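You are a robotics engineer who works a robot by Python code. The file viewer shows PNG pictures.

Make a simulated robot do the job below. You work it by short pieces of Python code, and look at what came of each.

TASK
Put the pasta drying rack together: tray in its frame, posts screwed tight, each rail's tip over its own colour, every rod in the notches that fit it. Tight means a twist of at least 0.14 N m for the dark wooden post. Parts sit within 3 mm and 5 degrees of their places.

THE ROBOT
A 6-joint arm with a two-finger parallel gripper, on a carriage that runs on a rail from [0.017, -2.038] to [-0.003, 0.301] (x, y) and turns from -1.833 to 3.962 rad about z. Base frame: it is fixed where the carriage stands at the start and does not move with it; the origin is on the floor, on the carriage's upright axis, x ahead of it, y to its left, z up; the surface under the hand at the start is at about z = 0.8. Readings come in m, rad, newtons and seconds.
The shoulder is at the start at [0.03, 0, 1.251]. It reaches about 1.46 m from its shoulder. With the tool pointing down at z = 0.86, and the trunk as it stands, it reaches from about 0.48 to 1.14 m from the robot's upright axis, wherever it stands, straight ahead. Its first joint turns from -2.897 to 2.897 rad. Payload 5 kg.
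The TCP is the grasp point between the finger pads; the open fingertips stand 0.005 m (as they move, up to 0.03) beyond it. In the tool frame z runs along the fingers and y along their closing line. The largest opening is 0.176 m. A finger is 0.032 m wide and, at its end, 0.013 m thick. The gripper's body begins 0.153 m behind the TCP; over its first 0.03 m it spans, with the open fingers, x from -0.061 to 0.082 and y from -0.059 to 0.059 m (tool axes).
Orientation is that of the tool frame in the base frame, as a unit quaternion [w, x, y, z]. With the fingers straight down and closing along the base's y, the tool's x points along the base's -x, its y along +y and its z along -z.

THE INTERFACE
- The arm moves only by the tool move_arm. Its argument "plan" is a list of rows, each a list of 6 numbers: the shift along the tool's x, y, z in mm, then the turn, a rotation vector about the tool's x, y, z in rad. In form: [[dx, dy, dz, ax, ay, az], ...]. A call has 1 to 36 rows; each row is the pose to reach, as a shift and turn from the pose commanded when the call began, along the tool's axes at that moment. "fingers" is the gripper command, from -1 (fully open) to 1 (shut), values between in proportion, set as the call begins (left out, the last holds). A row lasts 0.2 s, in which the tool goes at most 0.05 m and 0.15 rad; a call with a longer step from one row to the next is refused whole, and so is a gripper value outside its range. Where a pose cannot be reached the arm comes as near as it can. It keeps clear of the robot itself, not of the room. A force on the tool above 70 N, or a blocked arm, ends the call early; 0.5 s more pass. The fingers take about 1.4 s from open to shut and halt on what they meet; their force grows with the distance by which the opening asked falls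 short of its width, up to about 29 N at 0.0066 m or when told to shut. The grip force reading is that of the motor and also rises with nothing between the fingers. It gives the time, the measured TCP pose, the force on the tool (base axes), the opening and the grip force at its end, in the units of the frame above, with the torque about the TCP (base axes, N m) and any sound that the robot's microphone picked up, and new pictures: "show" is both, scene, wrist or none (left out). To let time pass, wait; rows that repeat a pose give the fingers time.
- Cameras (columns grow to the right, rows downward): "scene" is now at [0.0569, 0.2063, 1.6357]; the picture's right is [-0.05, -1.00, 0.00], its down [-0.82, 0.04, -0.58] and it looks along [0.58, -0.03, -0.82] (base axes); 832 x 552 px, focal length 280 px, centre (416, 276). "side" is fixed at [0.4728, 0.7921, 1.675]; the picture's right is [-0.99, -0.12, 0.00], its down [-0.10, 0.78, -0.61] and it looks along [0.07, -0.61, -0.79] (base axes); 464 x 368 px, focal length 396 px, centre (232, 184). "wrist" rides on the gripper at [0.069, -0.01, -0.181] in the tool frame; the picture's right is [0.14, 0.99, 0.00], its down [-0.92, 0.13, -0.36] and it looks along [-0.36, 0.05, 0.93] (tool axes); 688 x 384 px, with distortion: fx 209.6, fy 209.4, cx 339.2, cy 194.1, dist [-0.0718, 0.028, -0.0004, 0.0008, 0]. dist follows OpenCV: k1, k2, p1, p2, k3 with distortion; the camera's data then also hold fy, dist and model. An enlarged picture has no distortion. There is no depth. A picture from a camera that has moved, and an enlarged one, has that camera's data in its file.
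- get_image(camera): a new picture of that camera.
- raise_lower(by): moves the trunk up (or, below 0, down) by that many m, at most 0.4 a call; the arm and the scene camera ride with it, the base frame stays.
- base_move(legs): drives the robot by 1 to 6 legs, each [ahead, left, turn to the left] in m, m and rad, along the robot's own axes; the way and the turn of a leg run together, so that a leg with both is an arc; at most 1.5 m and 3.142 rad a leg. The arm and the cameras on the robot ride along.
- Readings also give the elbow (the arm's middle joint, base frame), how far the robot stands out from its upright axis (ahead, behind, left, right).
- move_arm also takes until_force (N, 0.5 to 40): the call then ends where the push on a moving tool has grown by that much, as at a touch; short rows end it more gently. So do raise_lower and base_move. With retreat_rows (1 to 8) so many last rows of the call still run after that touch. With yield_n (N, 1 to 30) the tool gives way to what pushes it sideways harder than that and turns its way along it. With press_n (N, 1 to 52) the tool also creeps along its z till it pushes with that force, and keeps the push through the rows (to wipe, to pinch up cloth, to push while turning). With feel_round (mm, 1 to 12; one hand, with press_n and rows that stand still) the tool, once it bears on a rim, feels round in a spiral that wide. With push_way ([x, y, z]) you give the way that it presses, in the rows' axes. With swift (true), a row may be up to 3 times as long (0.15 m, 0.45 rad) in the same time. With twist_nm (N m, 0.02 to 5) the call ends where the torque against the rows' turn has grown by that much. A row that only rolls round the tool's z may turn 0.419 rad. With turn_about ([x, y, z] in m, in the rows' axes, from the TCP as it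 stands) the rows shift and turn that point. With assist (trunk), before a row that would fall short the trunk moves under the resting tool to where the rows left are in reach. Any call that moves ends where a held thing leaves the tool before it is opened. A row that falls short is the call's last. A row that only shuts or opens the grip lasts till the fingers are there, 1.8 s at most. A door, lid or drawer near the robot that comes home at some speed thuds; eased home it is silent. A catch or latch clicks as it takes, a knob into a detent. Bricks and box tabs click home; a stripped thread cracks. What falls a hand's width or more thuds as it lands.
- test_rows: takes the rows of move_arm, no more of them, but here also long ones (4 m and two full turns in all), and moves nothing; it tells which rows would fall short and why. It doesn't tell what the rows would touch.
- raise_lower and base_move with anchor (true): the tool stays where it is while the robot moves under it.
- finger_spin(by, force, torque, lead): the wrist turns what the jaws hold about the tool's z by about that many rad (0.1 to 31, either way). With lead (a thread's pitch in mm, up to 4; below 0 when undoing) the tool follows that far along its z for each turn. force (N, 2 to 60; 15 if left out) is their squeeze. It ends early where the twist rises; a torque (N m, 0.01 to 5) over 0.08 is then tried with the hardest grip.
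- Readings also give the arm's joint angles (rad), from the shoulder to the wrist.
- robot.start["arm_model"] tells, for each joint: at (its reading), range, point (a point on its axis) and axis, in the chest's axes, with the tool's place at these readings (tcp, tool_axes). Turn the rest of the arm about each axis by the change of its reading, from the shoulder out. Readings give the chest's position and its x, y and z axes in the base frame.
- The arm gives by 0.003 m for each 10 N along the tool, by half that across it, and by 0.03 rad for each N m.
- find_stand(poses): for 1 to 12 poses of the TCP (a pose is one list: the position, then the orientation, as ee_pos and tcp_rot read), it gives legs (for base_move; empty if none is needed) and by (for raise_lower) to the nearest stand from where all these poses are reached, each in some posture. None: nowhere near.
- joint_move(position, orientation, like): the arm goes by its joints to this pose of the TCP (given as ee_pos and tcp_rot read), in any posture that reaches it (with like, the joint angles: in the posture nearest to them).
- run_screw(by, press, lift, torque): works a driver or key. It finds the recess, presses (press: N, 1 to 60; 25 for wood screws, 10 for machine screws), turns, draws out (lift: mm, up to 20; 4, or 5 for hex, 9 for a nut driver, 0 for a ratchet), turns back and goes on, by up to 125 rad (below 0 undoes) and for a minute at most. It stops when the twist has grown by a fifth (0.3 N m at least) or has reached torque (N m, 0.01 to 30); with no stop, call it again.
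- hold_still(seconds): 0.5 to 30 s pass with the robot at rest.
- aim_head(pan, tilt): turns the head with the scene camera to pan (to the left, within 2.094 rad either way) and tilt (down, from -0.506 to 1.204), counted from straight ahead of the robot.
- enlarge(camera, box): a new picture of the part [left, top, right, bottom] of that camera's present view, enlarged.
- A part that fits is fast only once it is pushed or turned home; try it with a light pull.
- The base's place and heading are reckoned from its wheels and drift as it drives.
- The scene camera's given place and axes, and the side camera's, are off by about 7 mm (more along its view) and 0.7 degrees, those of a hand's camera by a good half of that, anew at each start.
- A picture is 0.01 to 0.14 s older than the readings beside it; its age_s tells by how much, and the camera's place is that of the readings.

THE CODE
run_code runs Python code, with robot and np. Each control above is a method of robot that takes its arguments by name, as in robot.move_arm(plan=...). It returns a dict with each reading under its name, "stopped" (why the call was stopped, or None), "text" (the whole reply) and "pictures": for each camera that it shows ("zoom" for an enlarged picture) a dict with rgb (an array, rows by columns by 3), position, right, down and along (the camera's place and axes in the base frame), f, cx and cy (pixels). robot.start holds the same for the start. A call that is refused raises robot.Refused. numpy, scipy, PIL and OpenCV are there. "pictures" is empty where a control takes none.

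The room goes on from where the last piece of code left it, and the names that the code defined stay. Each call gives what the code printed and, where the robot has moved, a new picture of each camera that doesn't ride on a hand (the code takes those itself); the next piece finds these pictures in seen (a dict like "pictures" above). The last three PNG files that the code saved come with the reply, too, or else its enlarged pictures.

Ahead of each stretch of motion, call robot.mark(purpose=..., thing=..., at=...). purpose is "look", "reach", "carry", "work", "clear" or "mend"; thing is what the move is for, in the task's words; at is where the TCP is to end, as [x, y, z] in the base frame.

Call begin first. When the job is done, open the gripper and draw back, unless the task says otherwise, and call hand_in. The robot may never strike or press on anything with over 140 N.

Request:
begin()

```text
The code runs in /workdir/runs/start0.
time: 0.0
ee_pos: [0.5509, -0.396, 1.0863]
tcp_rot: [0.0, 0.0, 1.0, 0.0]
force: [-0.8, -0.9, -0.3]
ft_torque: [0.0, 0.01, 0.05]
gripper_width: 0.176
gripper_force: 0.0
joint angles: [0.653, 0.522, 0.0, 2.049, 0.0, 0.569, -0.653]
elbow: [0.3196, -0.2216, 1.7943]
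trunk travel left (down, up): [-0.218, 0.132]
robot x, y, heading: [0.0011, 0.002, 0.003]
stands out: [0.623, 0.247, 0.533, 2.27]
chest position: [0.001, -0.0, 1.2514]
chest axes: [[1.0, 0.0, 0.0], [0.0, 1.0, 0.0], [0.0, 0.0, 1.0]]
head pan, tilt: [-0.049, 0.956]
at 0 s; pictures: scene, side
```

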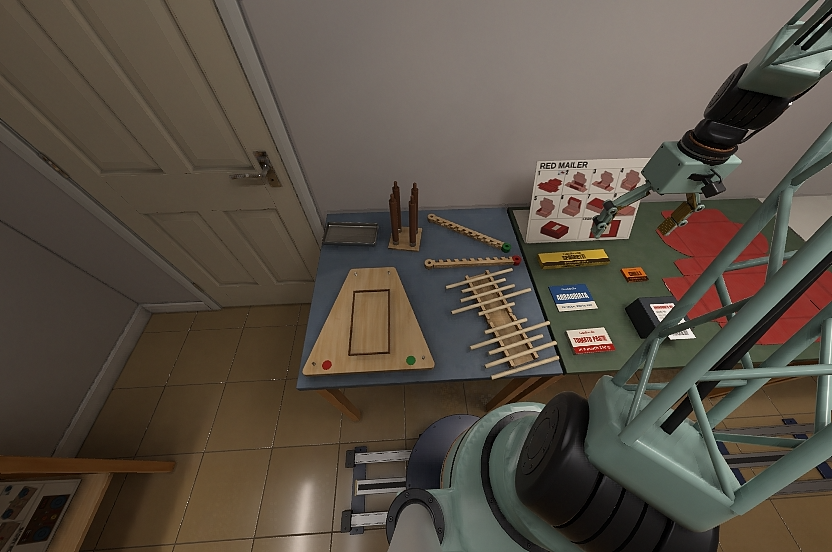

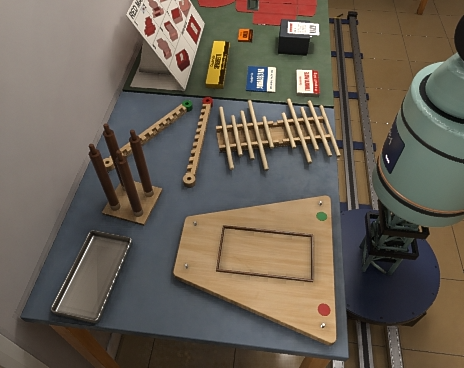

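```python
import numpy as np, cv2
from PIL import Image
print(robot.start.keys())
for k,v in robot.start.items():
    if k not in('pictures',): print(k, v)
for k,p in robot.start['pictures'].items():
    print(k,{a:(b if a!='rgb' else b.shape) for a,b in p.items()})
r=robot.enlarge(camera='scene',box=[290,160,570,400])
print(r['text'])
p=r['pictures']['zoom']; print({a:(b if a!='rgb' else b.shape) for a,b in p.items()})
r=robot.enlarge(camera='side',box=[20,80,360,360])
p=r['pictures']['zoom']; print({a:(b if a!='rgb' else b.shape) for a,b in p.items()})
```

```text
dict_keys(['stopped', 'text', 'time', 'ee_pos', 'tcp_rot', 'force', 'ft_torque', 'gripper_width', 'gripper_force', 'joint angles', 'elbow', 'trunk travel left (down, up)', 'robot x, y, heading', 'stands out', 'chest position', 'chest axes', 'head pan, tilt', 'pictures', 'arm_model'])
stopped None
text time: 0.0
ee_pos: [0.5509, -0.396, 1.0863]
tcp_rot: [0.0, 0.0, 1.0, 0.0]
force: [-0.8, -0.9, -0.3]
ft_torque: [0.0, 0.01, 0.05]
gripper_width: 0.176
gripper_force: 0.0
joint angles: [0.653, 0.522, 0.0, 2.049, 0.0, 0.569, -0.653]
elbow: [0.3196, -0.2216, 1.7943]
trunk travel left (down, up): [-0.218, 0.132]
robot x, y, heading: [0.0011, 0.002, 0.003]
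stands out: [0.623, 0.247, 0.533, 2.27]
chest position: [0.001, -0.0, 1.2514]
chest axes: [[1.0, 0.0, 0.0], [0.0, 1.0, 0.0], [0.0, 0.0, 1.0]]
head pan, tilt: [-0.049, 0.956]
time 0.0
ee_pos [0.5509, -0.396, 1.0863]
tcp_rot [0.0, 0.0, 1.0, 0.0]
force [-0.8, -0.9, -0.3]
ft_torque [0.0, 0.01, 0.05]
gripper_width 0.176
gripper_force 0.0
joint angles [0.653, 0.522, 0.0, 2.049, 0.0, 0.569, -0.653]
elbow [0.3196, -0.2216, 1.7943]
trunk travel left (down, up) [-0.218, 0.132]
robot x, y, heading [0.0011, 0.002, 0.003]
stands out [0.623, 0.247, 0.533, 2.27]
chest position [0.001, -0.0, 1.2514]
chest axes [[1.0, 0.0, 0.0], [0.0, 1.0, 0.0], [0.0, 0.0, 1.0]]
head pan, tilt [-0.049, 0.956]
arm_model {'at': [0.65206, 0.52273, 0.0, 2.04971, 0.0, 0.56915, -0.65206], 'range': [[-2.86234, 2.86234], [-1.46608, 2.05949], [0.0, 0.0], [0.03491, 2.56563], [-2.86234, 2.86234], [-2.00713, 2.00713], [-3.00197, 3.00197]], 'point': [[0.03, 0.0, -0.178], [0.03, 0.0, 0.0], [0.1073, -0.059, 0.1689], [0.3188, -0.2205, 0.5404], [0.4134, -0.2927, 0.4379], [0.5504, -0.3973, 0.1684], [0.5504, -0.3973, 0.0984]], 'axis': [[0.0, 0.0, -1.0], [0.6068, 0.7949, 0.0], [0.0, 0.0, 0.0], [0.6068, 0.7949, 0.0], [0.4284, -0.327, -0.8423], [0.6068, 0.7949, 0.0], [0.0, 0.0, -1.0]], 'slides': [False, False, False, False, False, False, False], 'tcp': [0.5504, -0.3973, -0.1646], 'tool_axes': [[-1.0, 0.0, 0.0], [0.0, 1.0, 0.0], [0.0, 0.0, -1.0]]}
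scene {'position': array([0.0569, 0.2063, 1.6357]), 'right': array([-0.0489, -0.9988,  0.    ]), 'down': array([-0.8162,  0.04  , -0.5764]), 'along': array([ 0.5757, -0.0282, -0.8171]), 'f': 280.4, 'cx': 416.0, 'cy': 276.0, 'age_s': 0.035, 'rgb': (552, 832, 3)}
wrist {'position': array([ 0.4827, -0.4071,  1.2683]), 'right': array([-1.378e-01,  9.904e-01, -9.000e-04]), 'down': array([0.9232, 0.1288, 0.3622]), 'along': array([ 0.3588,  0.0491, -0.9321]), 'f': 209.6, 'cx': 339.2, 'cy': 194.1, 'fy': 209.4, 'dist': array([-0.0718,  0.028 , -0.0004,  0.0008,  0.    ]), 'model': 'radial', 'age_s': 0.035, 'rgb': (384, 688, 3)}
side {'position': array([0.4728, 0.7921, 1.675 ]), 'right': array([-0.9926, -0.1217,  0.    ]), 'down': array([-0.0962,  0.7843, -0.6128]), 'along': array([ 0.0746, -0.6083, -0.7902]), 'f': 396.4, 'cx': 232.0, 'cy': 184.0, 'age_s': 0.046, 'rgb': (368, 464, 3)}
2.30 times; it has an f, cx and cy of its own
{'position': array([0.0569, 0.2063, 1.6357]), 'right': array([-0.0489, -0.9988,  0.    ]), 'down': array([-0.8162,  0.04  , -0.5764]), 'along': array([ 0.5757, -0.0282, -0.8171]), 'f': 644.9, 'cx': 383.8, 'cy': 266.8, 'age_s': 0.035, 'rgb': (552, 832, 3)}
{'position': array([0.4728, 0.7921, 1.675 ]), 'right': array([-0.9926, -0.1217,  0.    ]), 'down': array([-0.0962,  0.7843, -0.6128]), 'along': array([ 0.0746, -0.6083, -0.7902]), 'f': 521.0, 'cx': 287.2, 'cy': 136.7, 'age_s': 0.046, 'rgb': (368, 464, 3)}
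at 0 s; pictures: 002_zoom.png, 003_zoom.png
```

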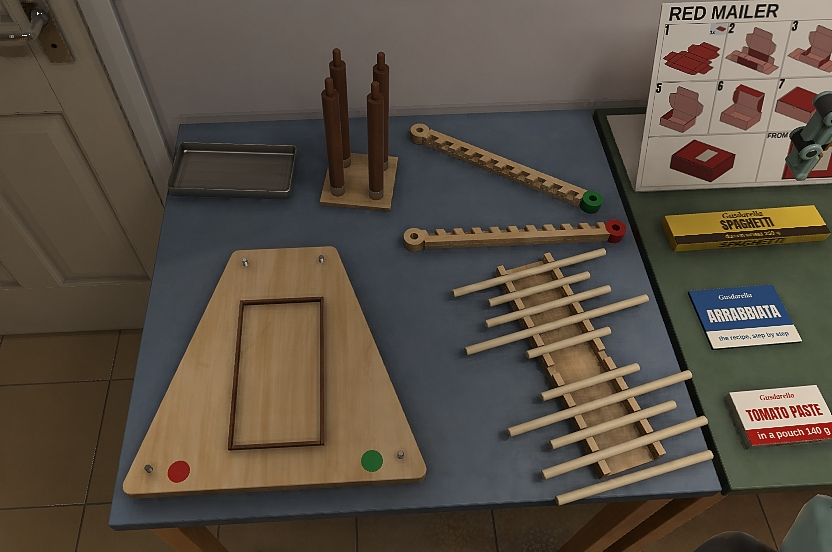

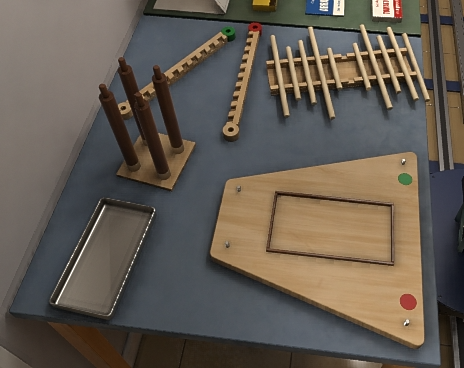

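```python
Z={}
def zoom(cam,box,name,save=True,scale=1):
    r=robot.enlarge(camera=cam,box=box)
    p=r['pictures']['zoom']; Z[name]=p
    if save:
        im=Image.fromarray(p['rgb'])
        if scale!=1: im=im.resize((int(im.width*scale),int(im.height*scale)),Image.BICUBIC)
        im.save(f'{name}.png')
    print(name,p['rgb'].shape,p['f'],p['cx'],p['cy'])
    return p
zoom('scene',[340,172,479,264],'s_posts',scale=1.5)
zoom('scene',[410,195,549,287],'s_rails',scale=1.5)
zoom('scene',[420,255,590,385],'s_rods',scale=1.5)
```

```text
s_posts (552, 832, 3) 1678.4 454.9 623.2
s_rails (552, 832, 3) 1678.4 35.9 485.5
s_rods (552, 832, 3) 1190.6 38.1 89.2
at 0 s; pictures: s_posts.png, s_rails.png, s_rods.png
```

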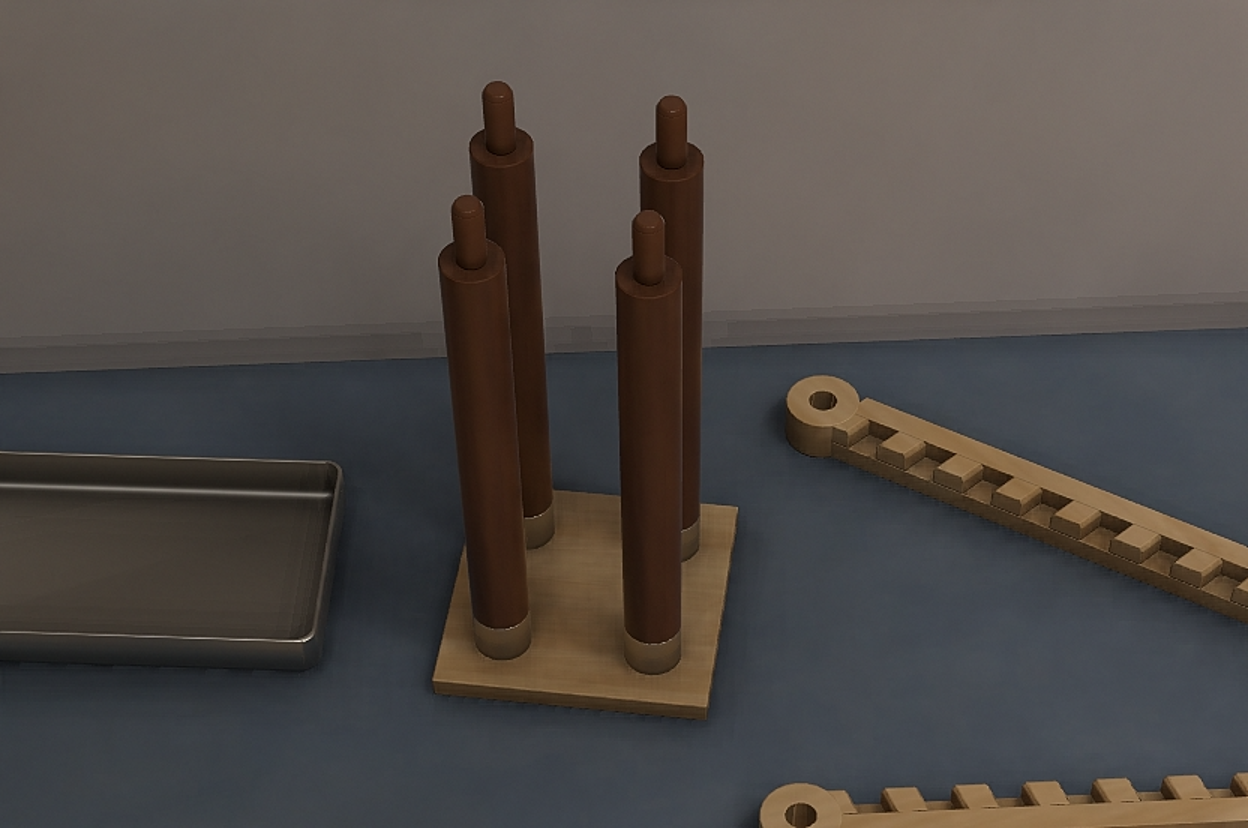

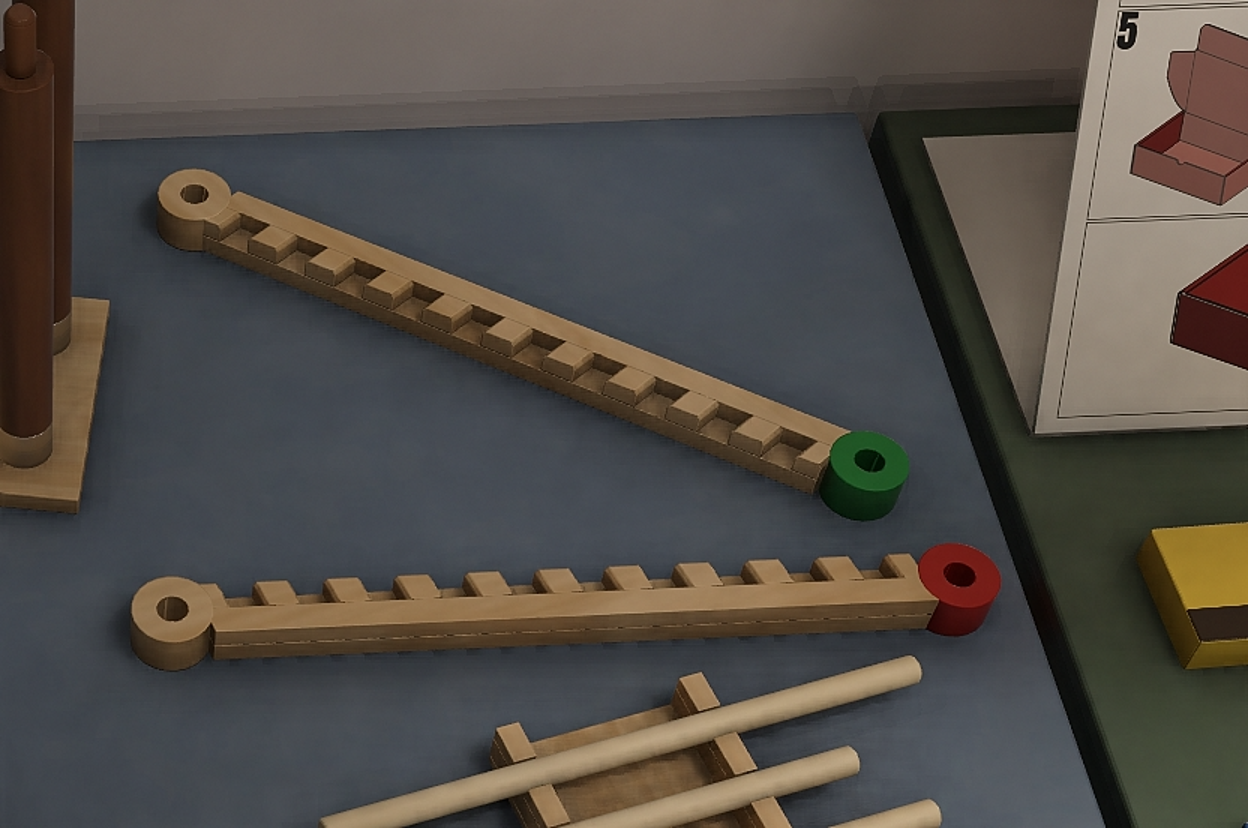

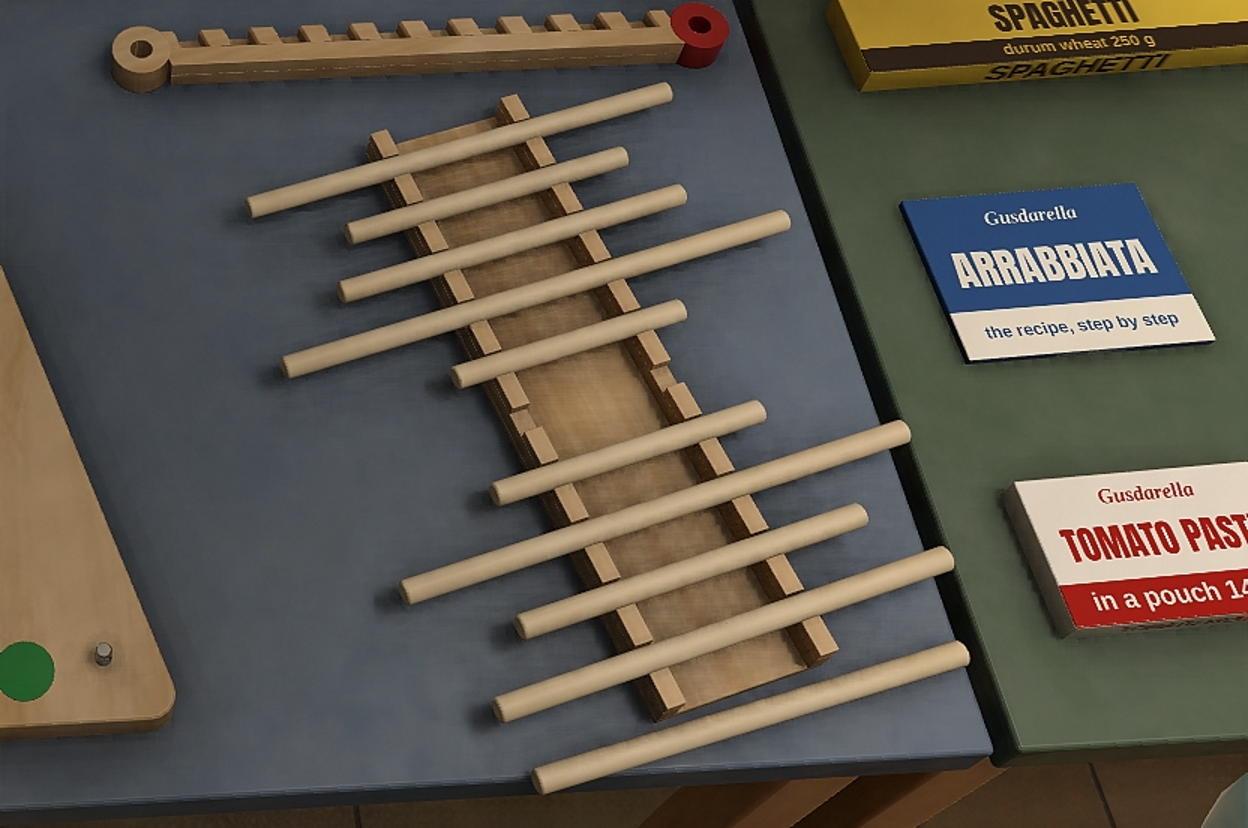

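```python
zoom('scene',[295,260,445,385],'s_board',scale=1.5)
zoom('scene',[300,195,439,287],'s_tray',scale=1.5)
zoom('scene',[460,320,599,412],'s_rod10',scale=1.5)
```

```text
s_board (552, 832, 3) 1238.2 619.1 70.7
s_tray (552, 832, 3) 1678.4 694.3 485.5
s_rod10 (552, 832, 3) 1678.4 -263.4 -262.7
at 0 s; pictures: s_board.png, s_tray.png, s_rod10.png
```

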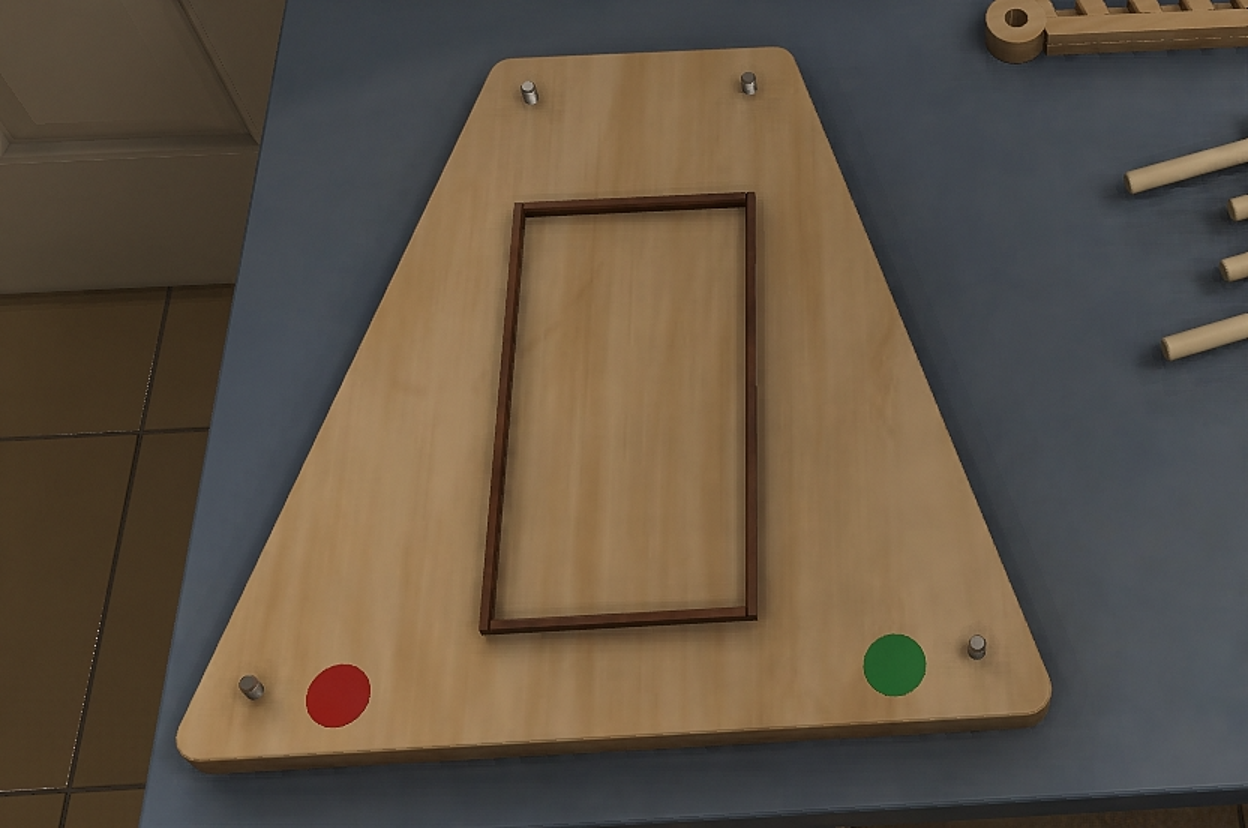

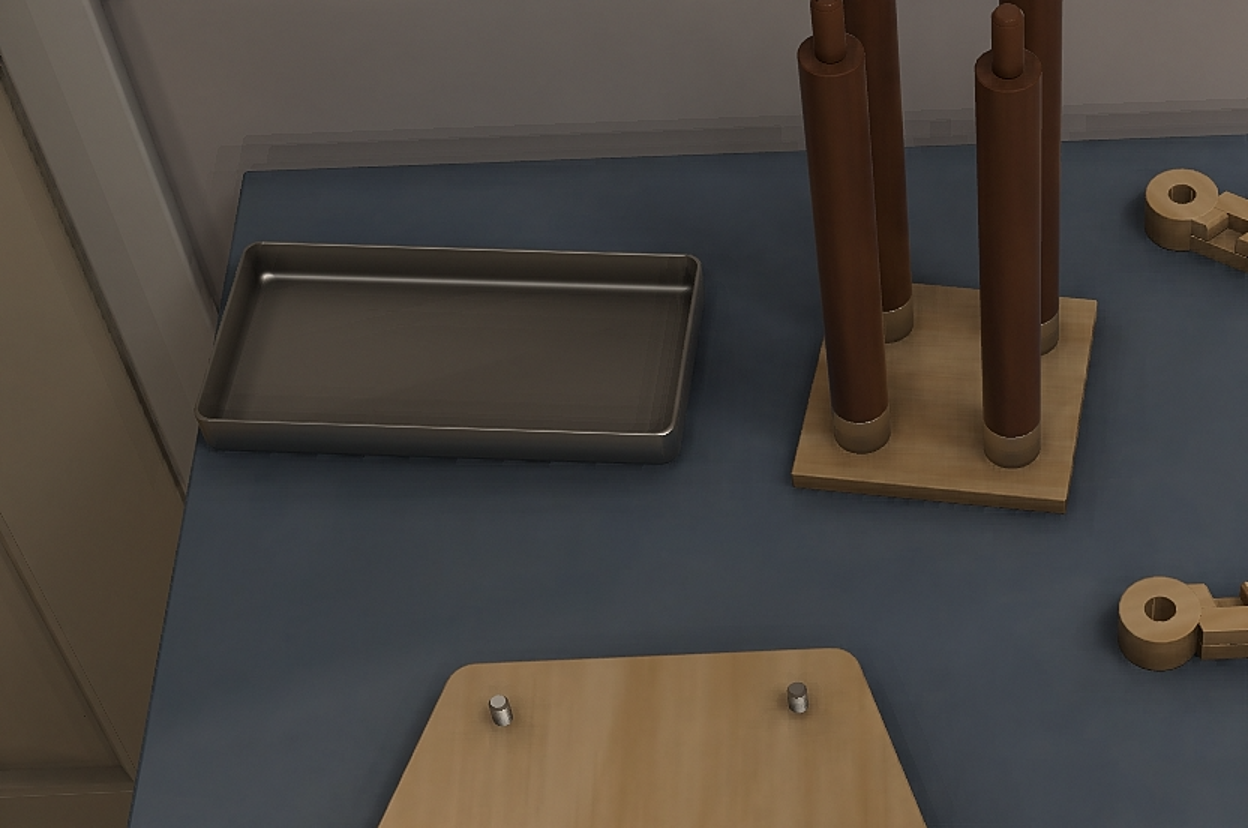

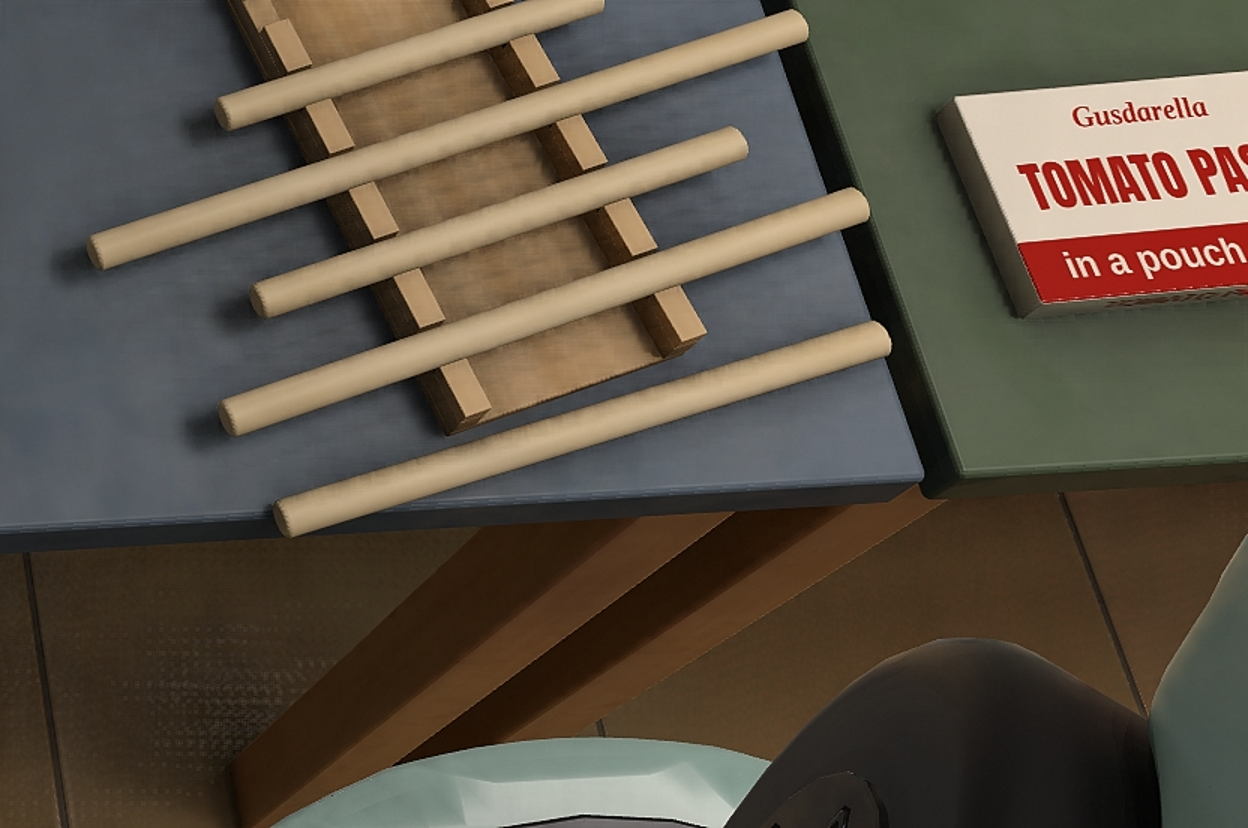

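```python
zoom('side',[205,85,350,185],'d_rods',scale=2.5)
zoom('side',[95,85,225,195],'d_rails',scale=2.5)
zoom('side',[60,115,190,235],'d_posts',scale=2.5)
```

```text
d_rods (368, 464, 3) 1268.6 86.4 340.8
d_rails (368, 464, 3) 1326.3 472.9 331.2
d_posts (368, 464, 3) 1215.7 560.1 211.6
at 0 s; pictures: d_rods.png, d_rails.png, d_posts.png
```

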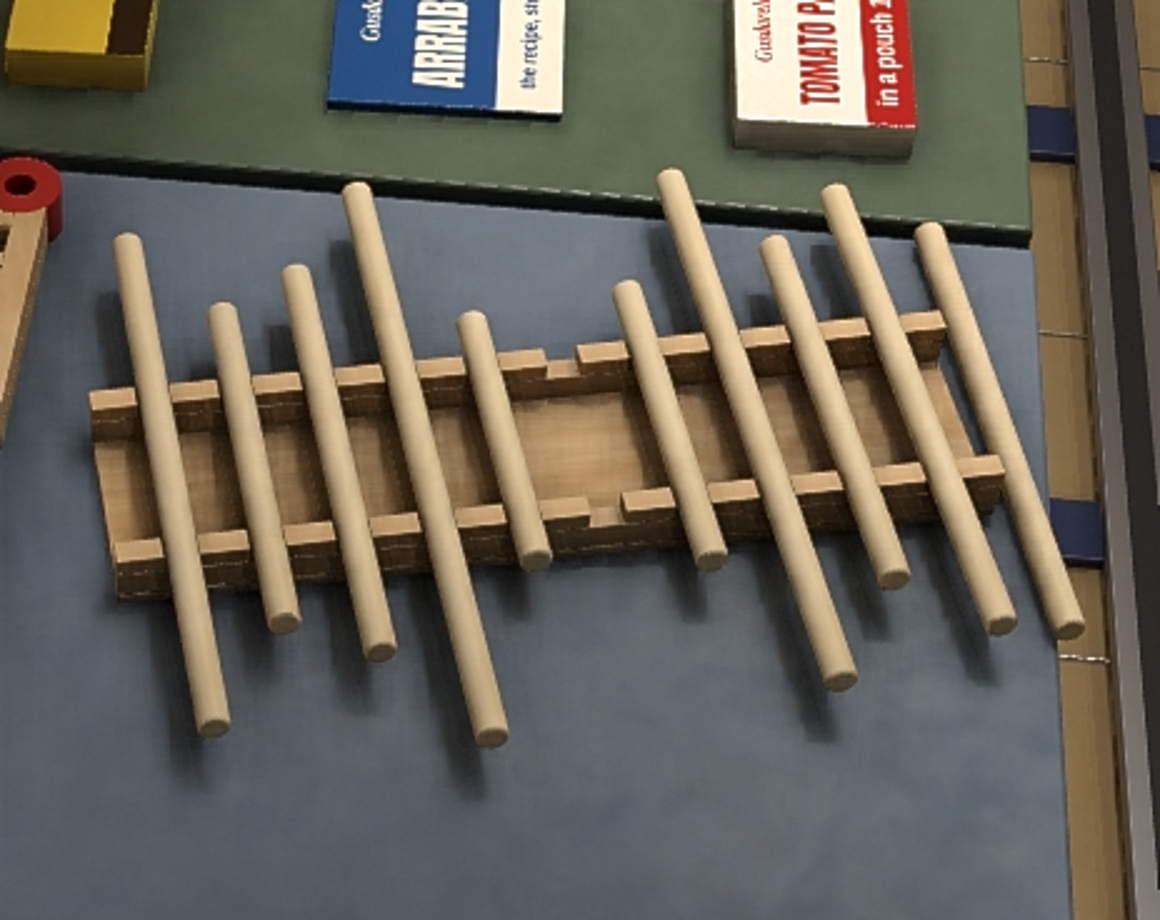

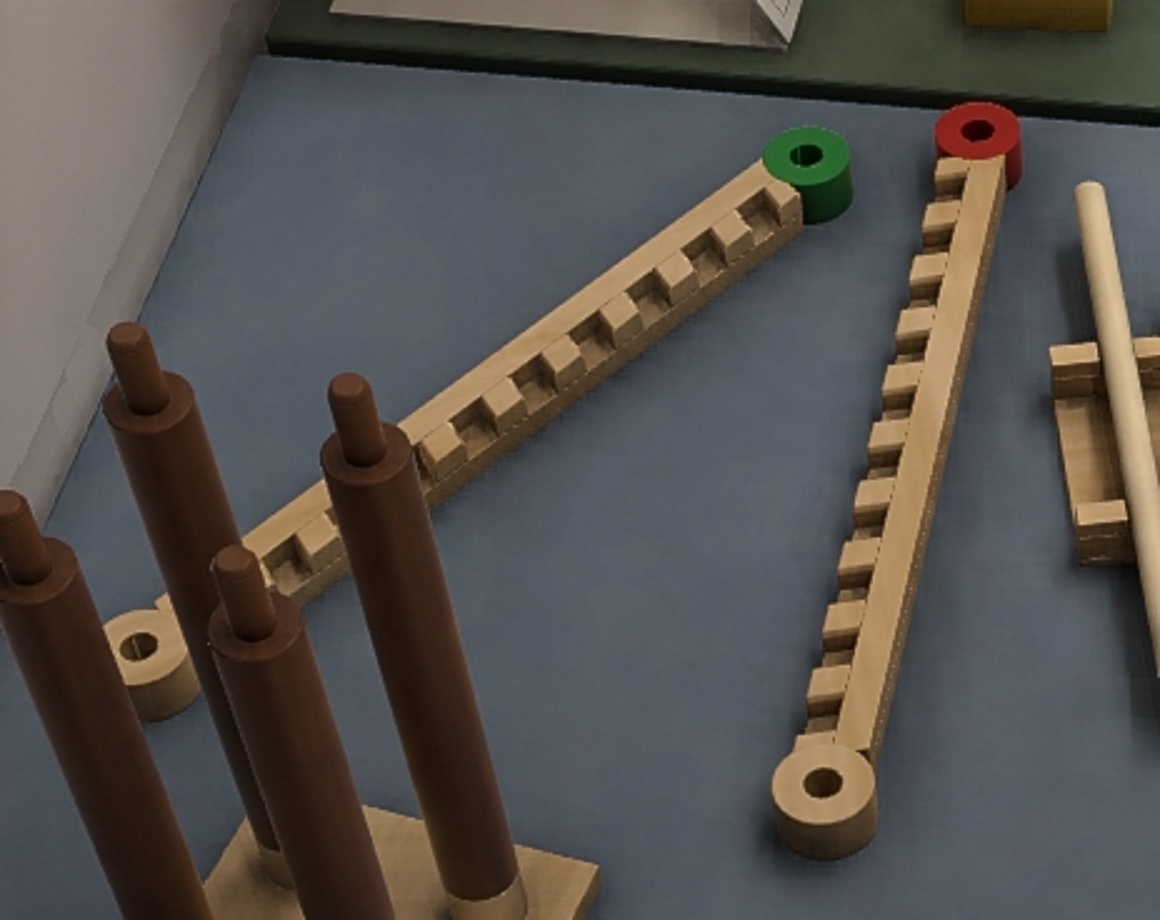

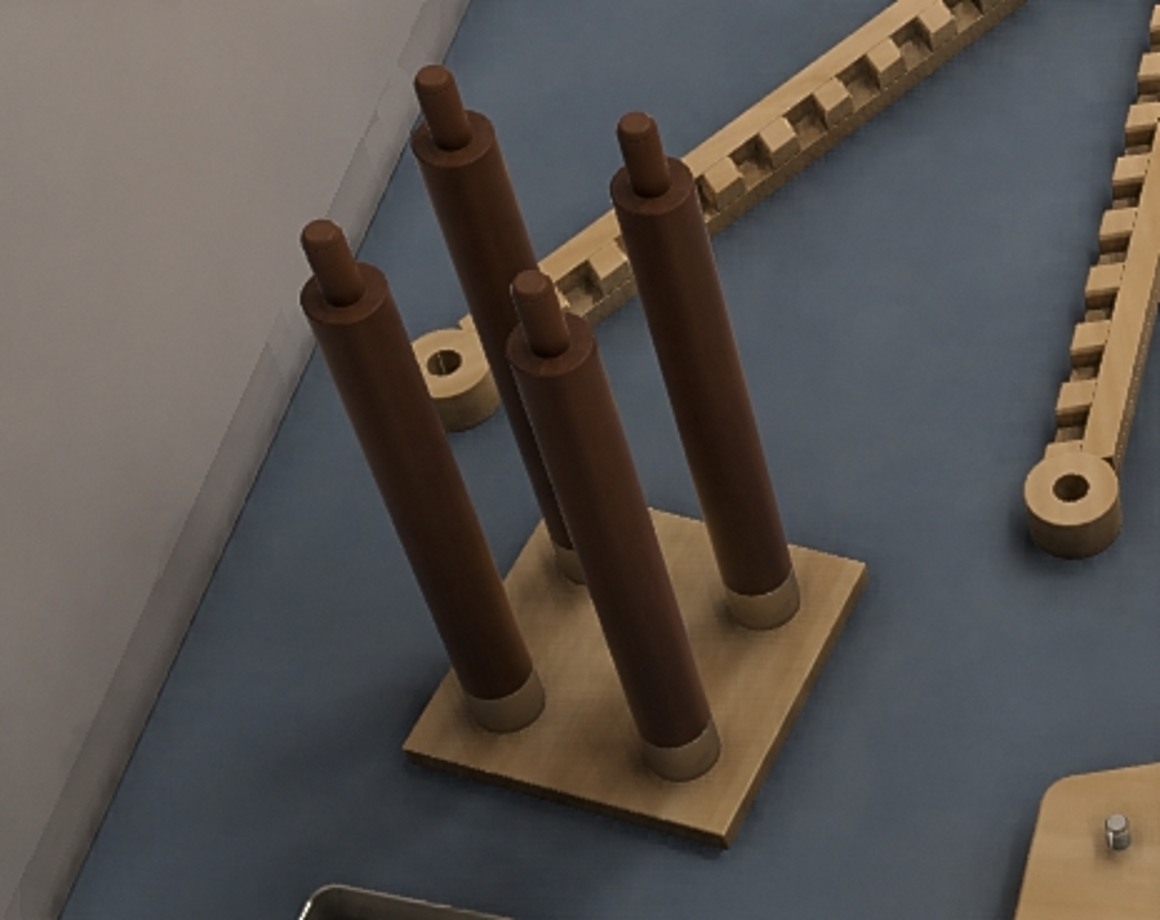

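```python
zoom('side',[160,185,350,350],'d_board',scale=2.5)
zoom('side',[30,215,160,330],'d_tray',scale=2.5)
r=robot.get_image(camera='wrist'); W0=r['pictures']['wrist']; Image.fromarray(W0['rgb']).resize((1376,768),Image.BICUBIC).save('w0.png')
```

```text
d_board (368, 464, 3) 884.2 180.7 -2.2
d_tray (368, 464, 3) 1268.6 670.4 -99.2
at 0 s; pictures: d_board.png, d_tray.png, w0.png
```

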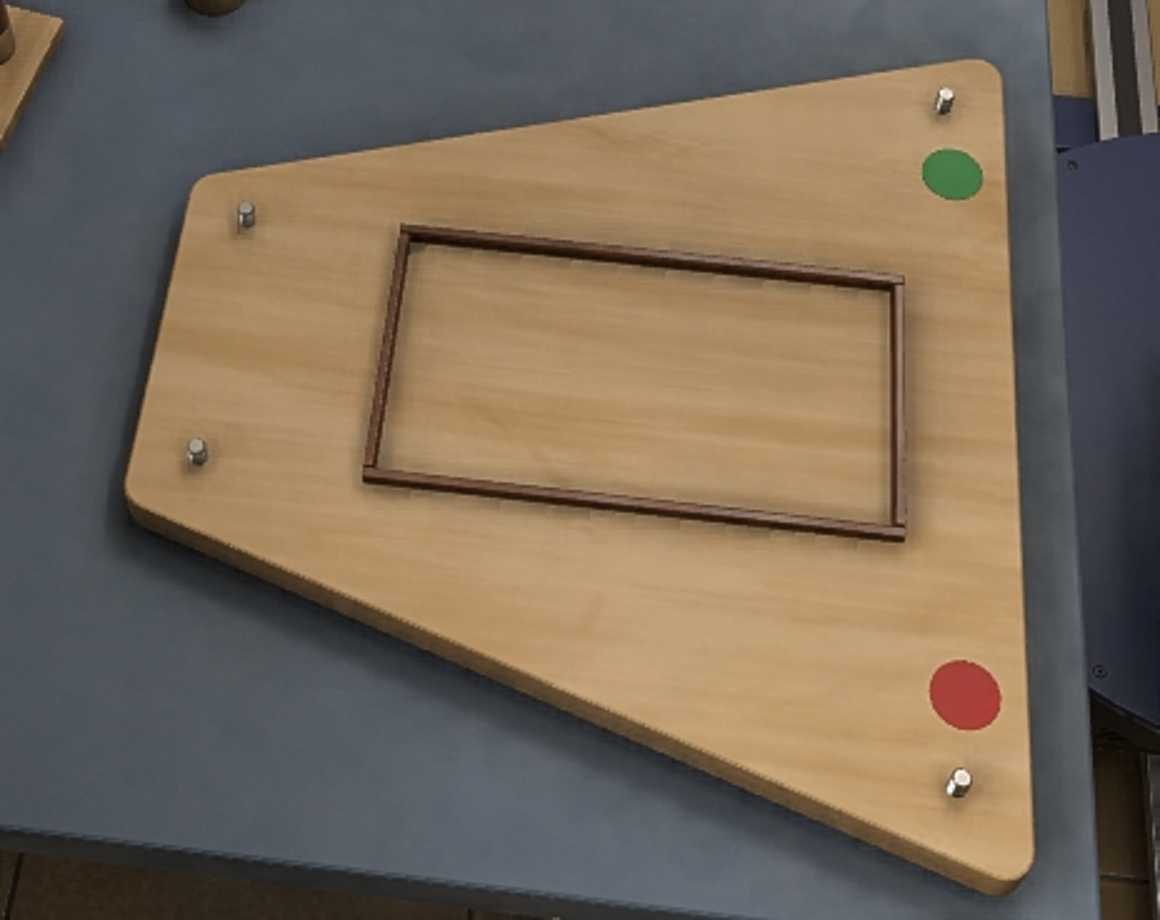

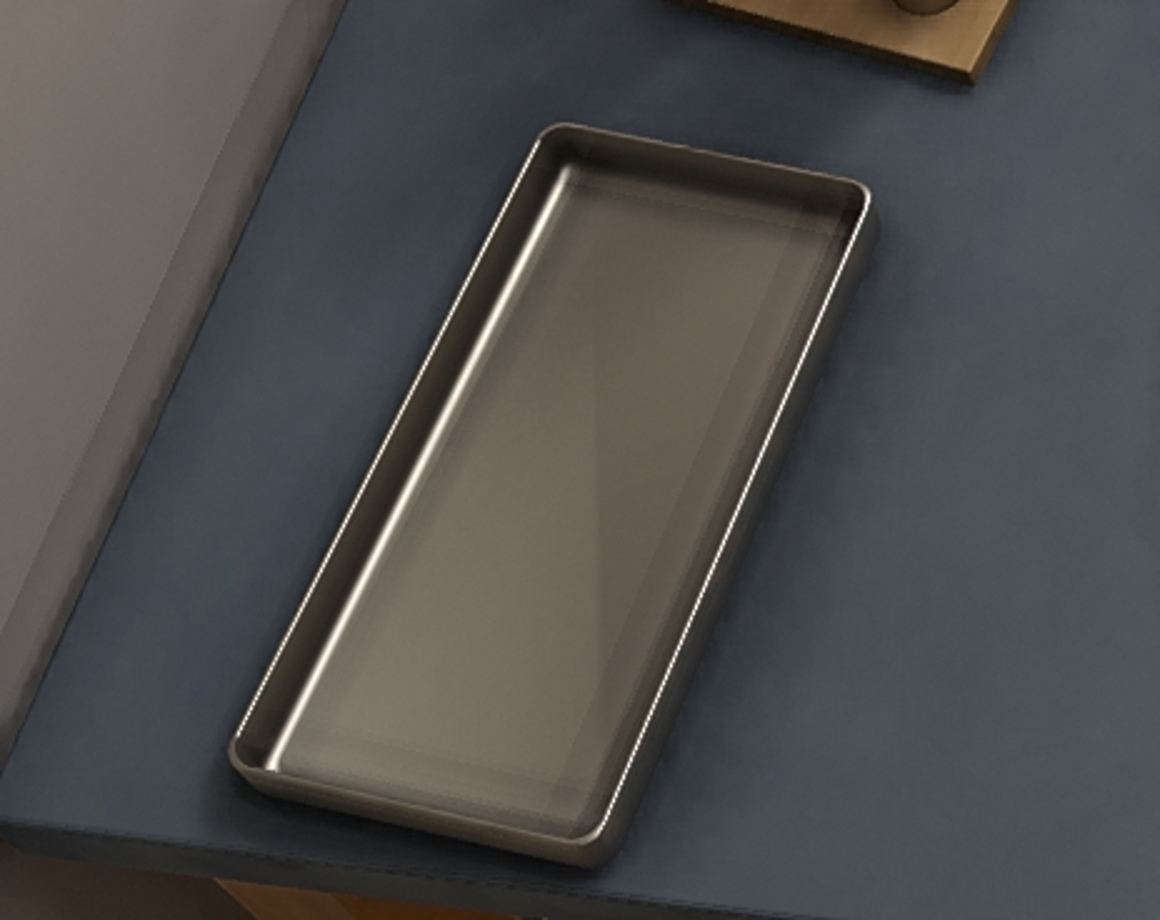

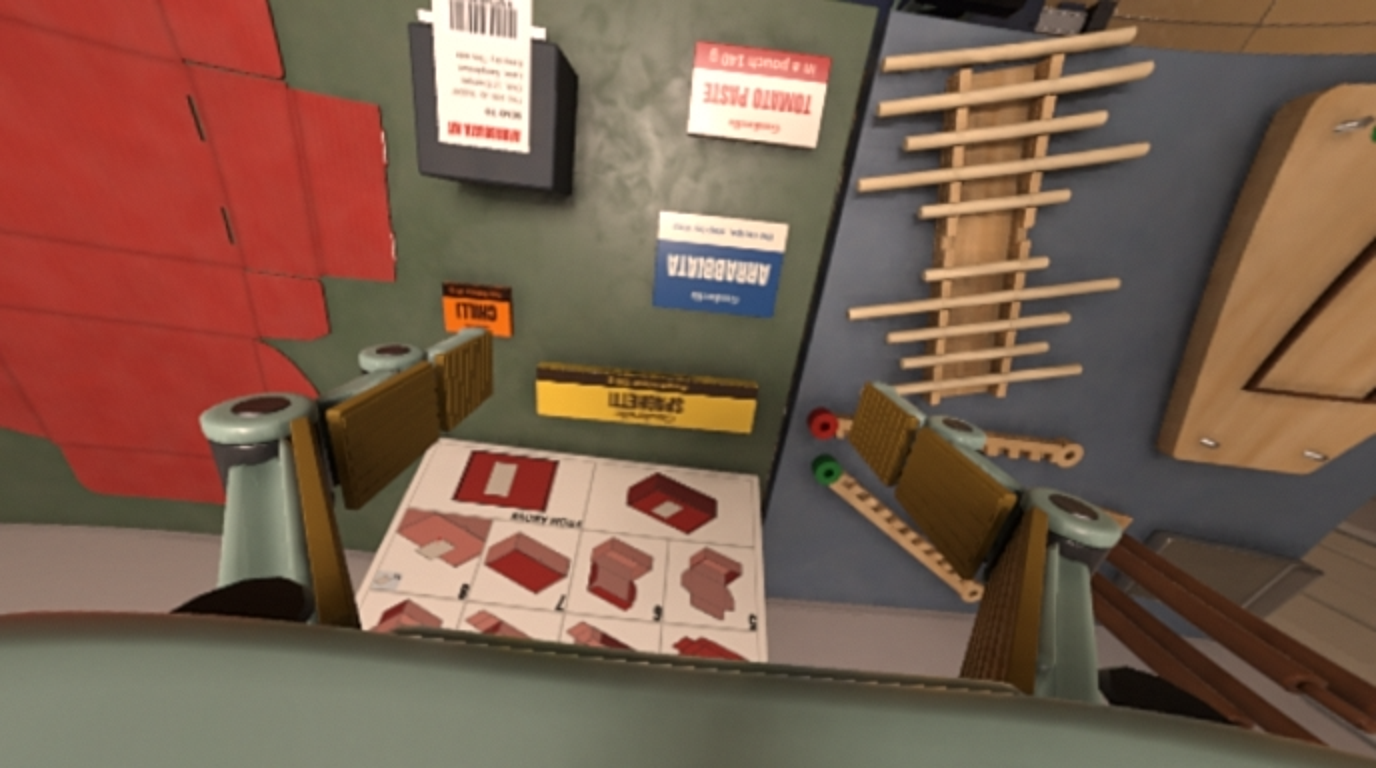

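```python
SC={'s_':1.5,'d_':2.5}
def ray(p,u,v):
    if 'dist' in p:
        K=np.array([[p['f'],0,p['cx']],[0,p['fy'],p['cy']],[0,0,1]])
        x,y=cv2.undistortPointsIter(np.array([[[u,v]]],float),K,np.array(p['dist']),None,None,(3,50,1e-9))[0,0]
    else:
        x=(u-p['cx'])/p['f']; y=(v-p['cy'])/p.get('fy',p['f'])
    d=x*p['right']+y*p['down']+p['along']
    return np.array(p['position']),d/np.linalg.norm(d)
def tri(rays):
    A=np.zeros((3,3));b=np.zeros(3)
    for o,d in rays:
        M=np.eye(3)-np.outer(d,d);A+=M;b+=M@o
    X=np.linalg.solve(A,b)
    e=[np.linalg.norm(np.cross(X-o,d)) for o,d in rays]
    return X,e
def onz(r,z):
    o,d=r; return o+d*(z-o[2])/d[2]
def R_(name,u,v):
    s=SC[name[:2]]; return ray(Z[name],u/s,v/s)
feat={
'stud_FL':[('s_board',528,87),('d_board',196,446)],
'stud_FR':[('s_board',749,77),('d_board',246,208)],
'stud_NL':[('s_board',248,684),('d_board',962,777)],
'stud_NR':[('s_board',977,641),('d_board',946,94)],
'red':[('s_board',338,695),('d_board',965,695)],
'green':[('s_board',895,664),('d_board',952,174)],
'frFL':[('s_board',515,203),('d_board',363,478)],
'frFR':[('s_board',755,192),('d_board',401,224)],
'frNL':[('s_board',480,631),('d_board',906,536)],
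'frNR':[('s_board',757,616),('d_board',904,276)],
'pNL':[('s_posts',467,204),('d_posts',531,283)],
'pNR':[('s_posts',648,219),('d_posts',636,124)],
'pFL':[('s_posts',498,90),('d_posts',320,233)],
'pFR':[('s_posts',671,104),('d_posts',433,77)],
'gEye':[('s_rails',870,460),('d_rails',806,155)],
'gTail':[('s_rails',194,193),('d_rails',138,647)],
'rEye':[('s_rails',960,574),('d_rails',978,130)],
'rTail':[('s_rails',172,608),('d_rails',823,782)],
'standNL':[('s_posts',433,680),('d_posts',725,836)],
'standNR':[('s_posts',707,707),('d_posts',866,563)],
}
P0={}
for k,v in feat.items():
    X,e=tri([R_(*a) for a in v]); P0[k]=X
    print(k,X.round(4),np.round(e[0]*1000,1))
d=lambda a,b:np.linalg.norm(P0[a]-P0[b])
print(d('stud_FL','stud_NL'),d('stud_FR','stud_NR'),d('gEye','gTail'),d('rEye','rTail'),d('stud_FL','stud_FR'),d('stud_NL','stud_NR'))
```

```text
stud_FL [0.6325 0.3922 0.8417] 6.4
stud_FR [0.6323 0.2761 0.8428] 6.4
stud_NL [0.3222 0.4902 0.84  ] 7.2
stud_NR [0.3239 0.1763 0.844 ] 7.4
red [0.3187 0.4542 0.8297] 7.5
green [0.3196 0.2122 0.8318] 7.3
frFL [0.5631 0.3951 0.8366] 7.2
frFR [0.5634 0.2731 0.838 ] 6.5
frNL [0.3419 0.3935 0.8359] 7.3
frNR [0.3423 0.272  0.8369] 7.3
pNL [0.7863 0.2494 1.05  ] 4.8
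pNR [0.7741 0.1854 1.0506] 4.9
pFL [0.8513 0.2379 1.0497] 4.8
pFR [0.8386 0.1741 1.0508] 4.6
gEye [ 0.7385 -0.1683  0.8323] 5.2
gTail [0.9161 0.1022 0.8298] 5.4
rEye [ 0.6754 -0.1899  0.833 ] 5.4
rTail [0.6758 0.1311 0.8295] 5.9
standNL [0.7655 0.2813 0.8169] 6.3
standNR [0.7443 0.165  0.8179] 5.8
0.3254022246691054 0.3241908681387121 0.32361049253800767 0.3210192857890213 0.11612105106741534 0.3138884035793869
at 0 s; pictures: none, as the robot has not moved
```

```python
import time, pickle
from scipy.spatial.transform import Rotation as Rot
SZ={'scene':(832,552),'side':(464,368),'wrist':(688,384)}
def mosaic(cam,box,zm=6.0):
    W,H=SZ[cam]; tw,th=W/zm,H/zm
    nx=max(1,int(np.ceil((box[2]-box[0]-tw)/(tw*0.94)))+1); ny=max(1,int(np.ceil((box[3]-box[1]-th)/(th*0.94)))+1)
    xs=np.linspace(box[0],max(box[0],box[2]-tw),nx); ys=np.linspace(box[1],max(box[1],box[3]-th),ny)
    tiles=[]
    for y in ys:
        for x in xs:
            x0=float(np.clip(x,0,W-tw)); y0=float(np.clip(y,0,H-th))
            tiles.append(robot.enlarge(camera=cam,box=[x0,y0,x0+tw,y0+th])['pictures']['zoom'])
    return tiles
t=time.time()
T=mosaic('wrist',[400,0,688,300],3)
print(time.time()-t,len(T))
for p in T: print({a:(np.round(b,4) if a!='rgb' else b.shape) for a,b in p.items()})
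```

```text
6.515868425369263 6
{'position': array([ 0.4827, -0.4071,  1.2683]), 'right': array([-1.378e-01,  9.904e-01, -9.000e-04]), 'down': array([0.9232, 0.1288, 0.3622]), 'along': array([ 0.3588,  0.0491, -0.9321]), 'f': np.float64(589.2), 'cx': np.float64(-159.8), 'cy': np.float64(570.1), 'age_s': np.float64(0.035), 'rgb': (382, 688, 3)}
{'position': array([ 0.4827, -0.4071,  1.2683]), 'right': array([-1.378e-01,  9.904e-01, -9.000e-04]), 'down': array([0.9232, 0.1288, 0.3622]), 'along': array([ 0.3588,  0.0491, -0.9321]), 'f': np.float64(579.1), 'cx': np.float64(-297.9), 'cy': np.float64(561.0), 'age_s': np.float64(0.035), 'rgb': (382, 688, 3)}
{'position': array([ 0.4827, -0.4071,  1.2683]), 'right': array([-1.378e-01,  9.904e-01, -9.000e-04]), 'down': array([0.9232, 0.1288, 0.3622]), 'along': array([ 0.3588,  0.0491, -0.9321]), 'f': np.float64(599.0), 'cx': np.float64(-169.3), 'cy': np.float64(322.6), 'age_s': np.float64(0.035), 'rgb': (382, 688, 3)}
{'position': array([ 0.4827, -0.4071,  1.2683]), 'right': array([-1.378e-01,  9.904e-01, -9.000e-04]), 'down': array([0.9232, 0.1288, 0.3622]), 'along': array([ 0.3588,  0.0491, -0.9321]), 'f': np.float64(600.1), 'cx': np.float64(-323.0), 'cy': np.float64(322.2), 'age_s': np.float64(0.035), 'rgb': (382, 688, 3)}
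{'position': array([ 0.4827, -0.4071,  1.2683]), 'right': array([-1.378e-01,  9.904e-01, -9.000e-04]), 'down': array([0.9232, 0.1288, 0.3622]), 'along': array([ 0.3588,  0.0491, -0.9321]), 'f': np.float64(599.0), 'cx': np.float64(-169.2), 'cy': np.float64(65.4), 'age_s': np.float64(0.035), 'rgb': (382, 688, 3)}
{'position': array([ 0.4827, -0.4071,  1.2683]), 'right': array([-1.378e-01,  9.904e-01, -9.000e-04]), 'down': array([0.9232, 0.1288, 0.3622]), 'along': array([ 0.3588,  0.0491, -0.9321]), 'f': np.float64(599.0), 'cx': np.float64(-321.6), 'cy': np.float64(65.8), 'age_s': np.float64(0.035), 'rgb': (382, 688, 3)}
at 0 s; pictures: 019_zoom.png, 020_zoom.png, 021_zoom.png
```

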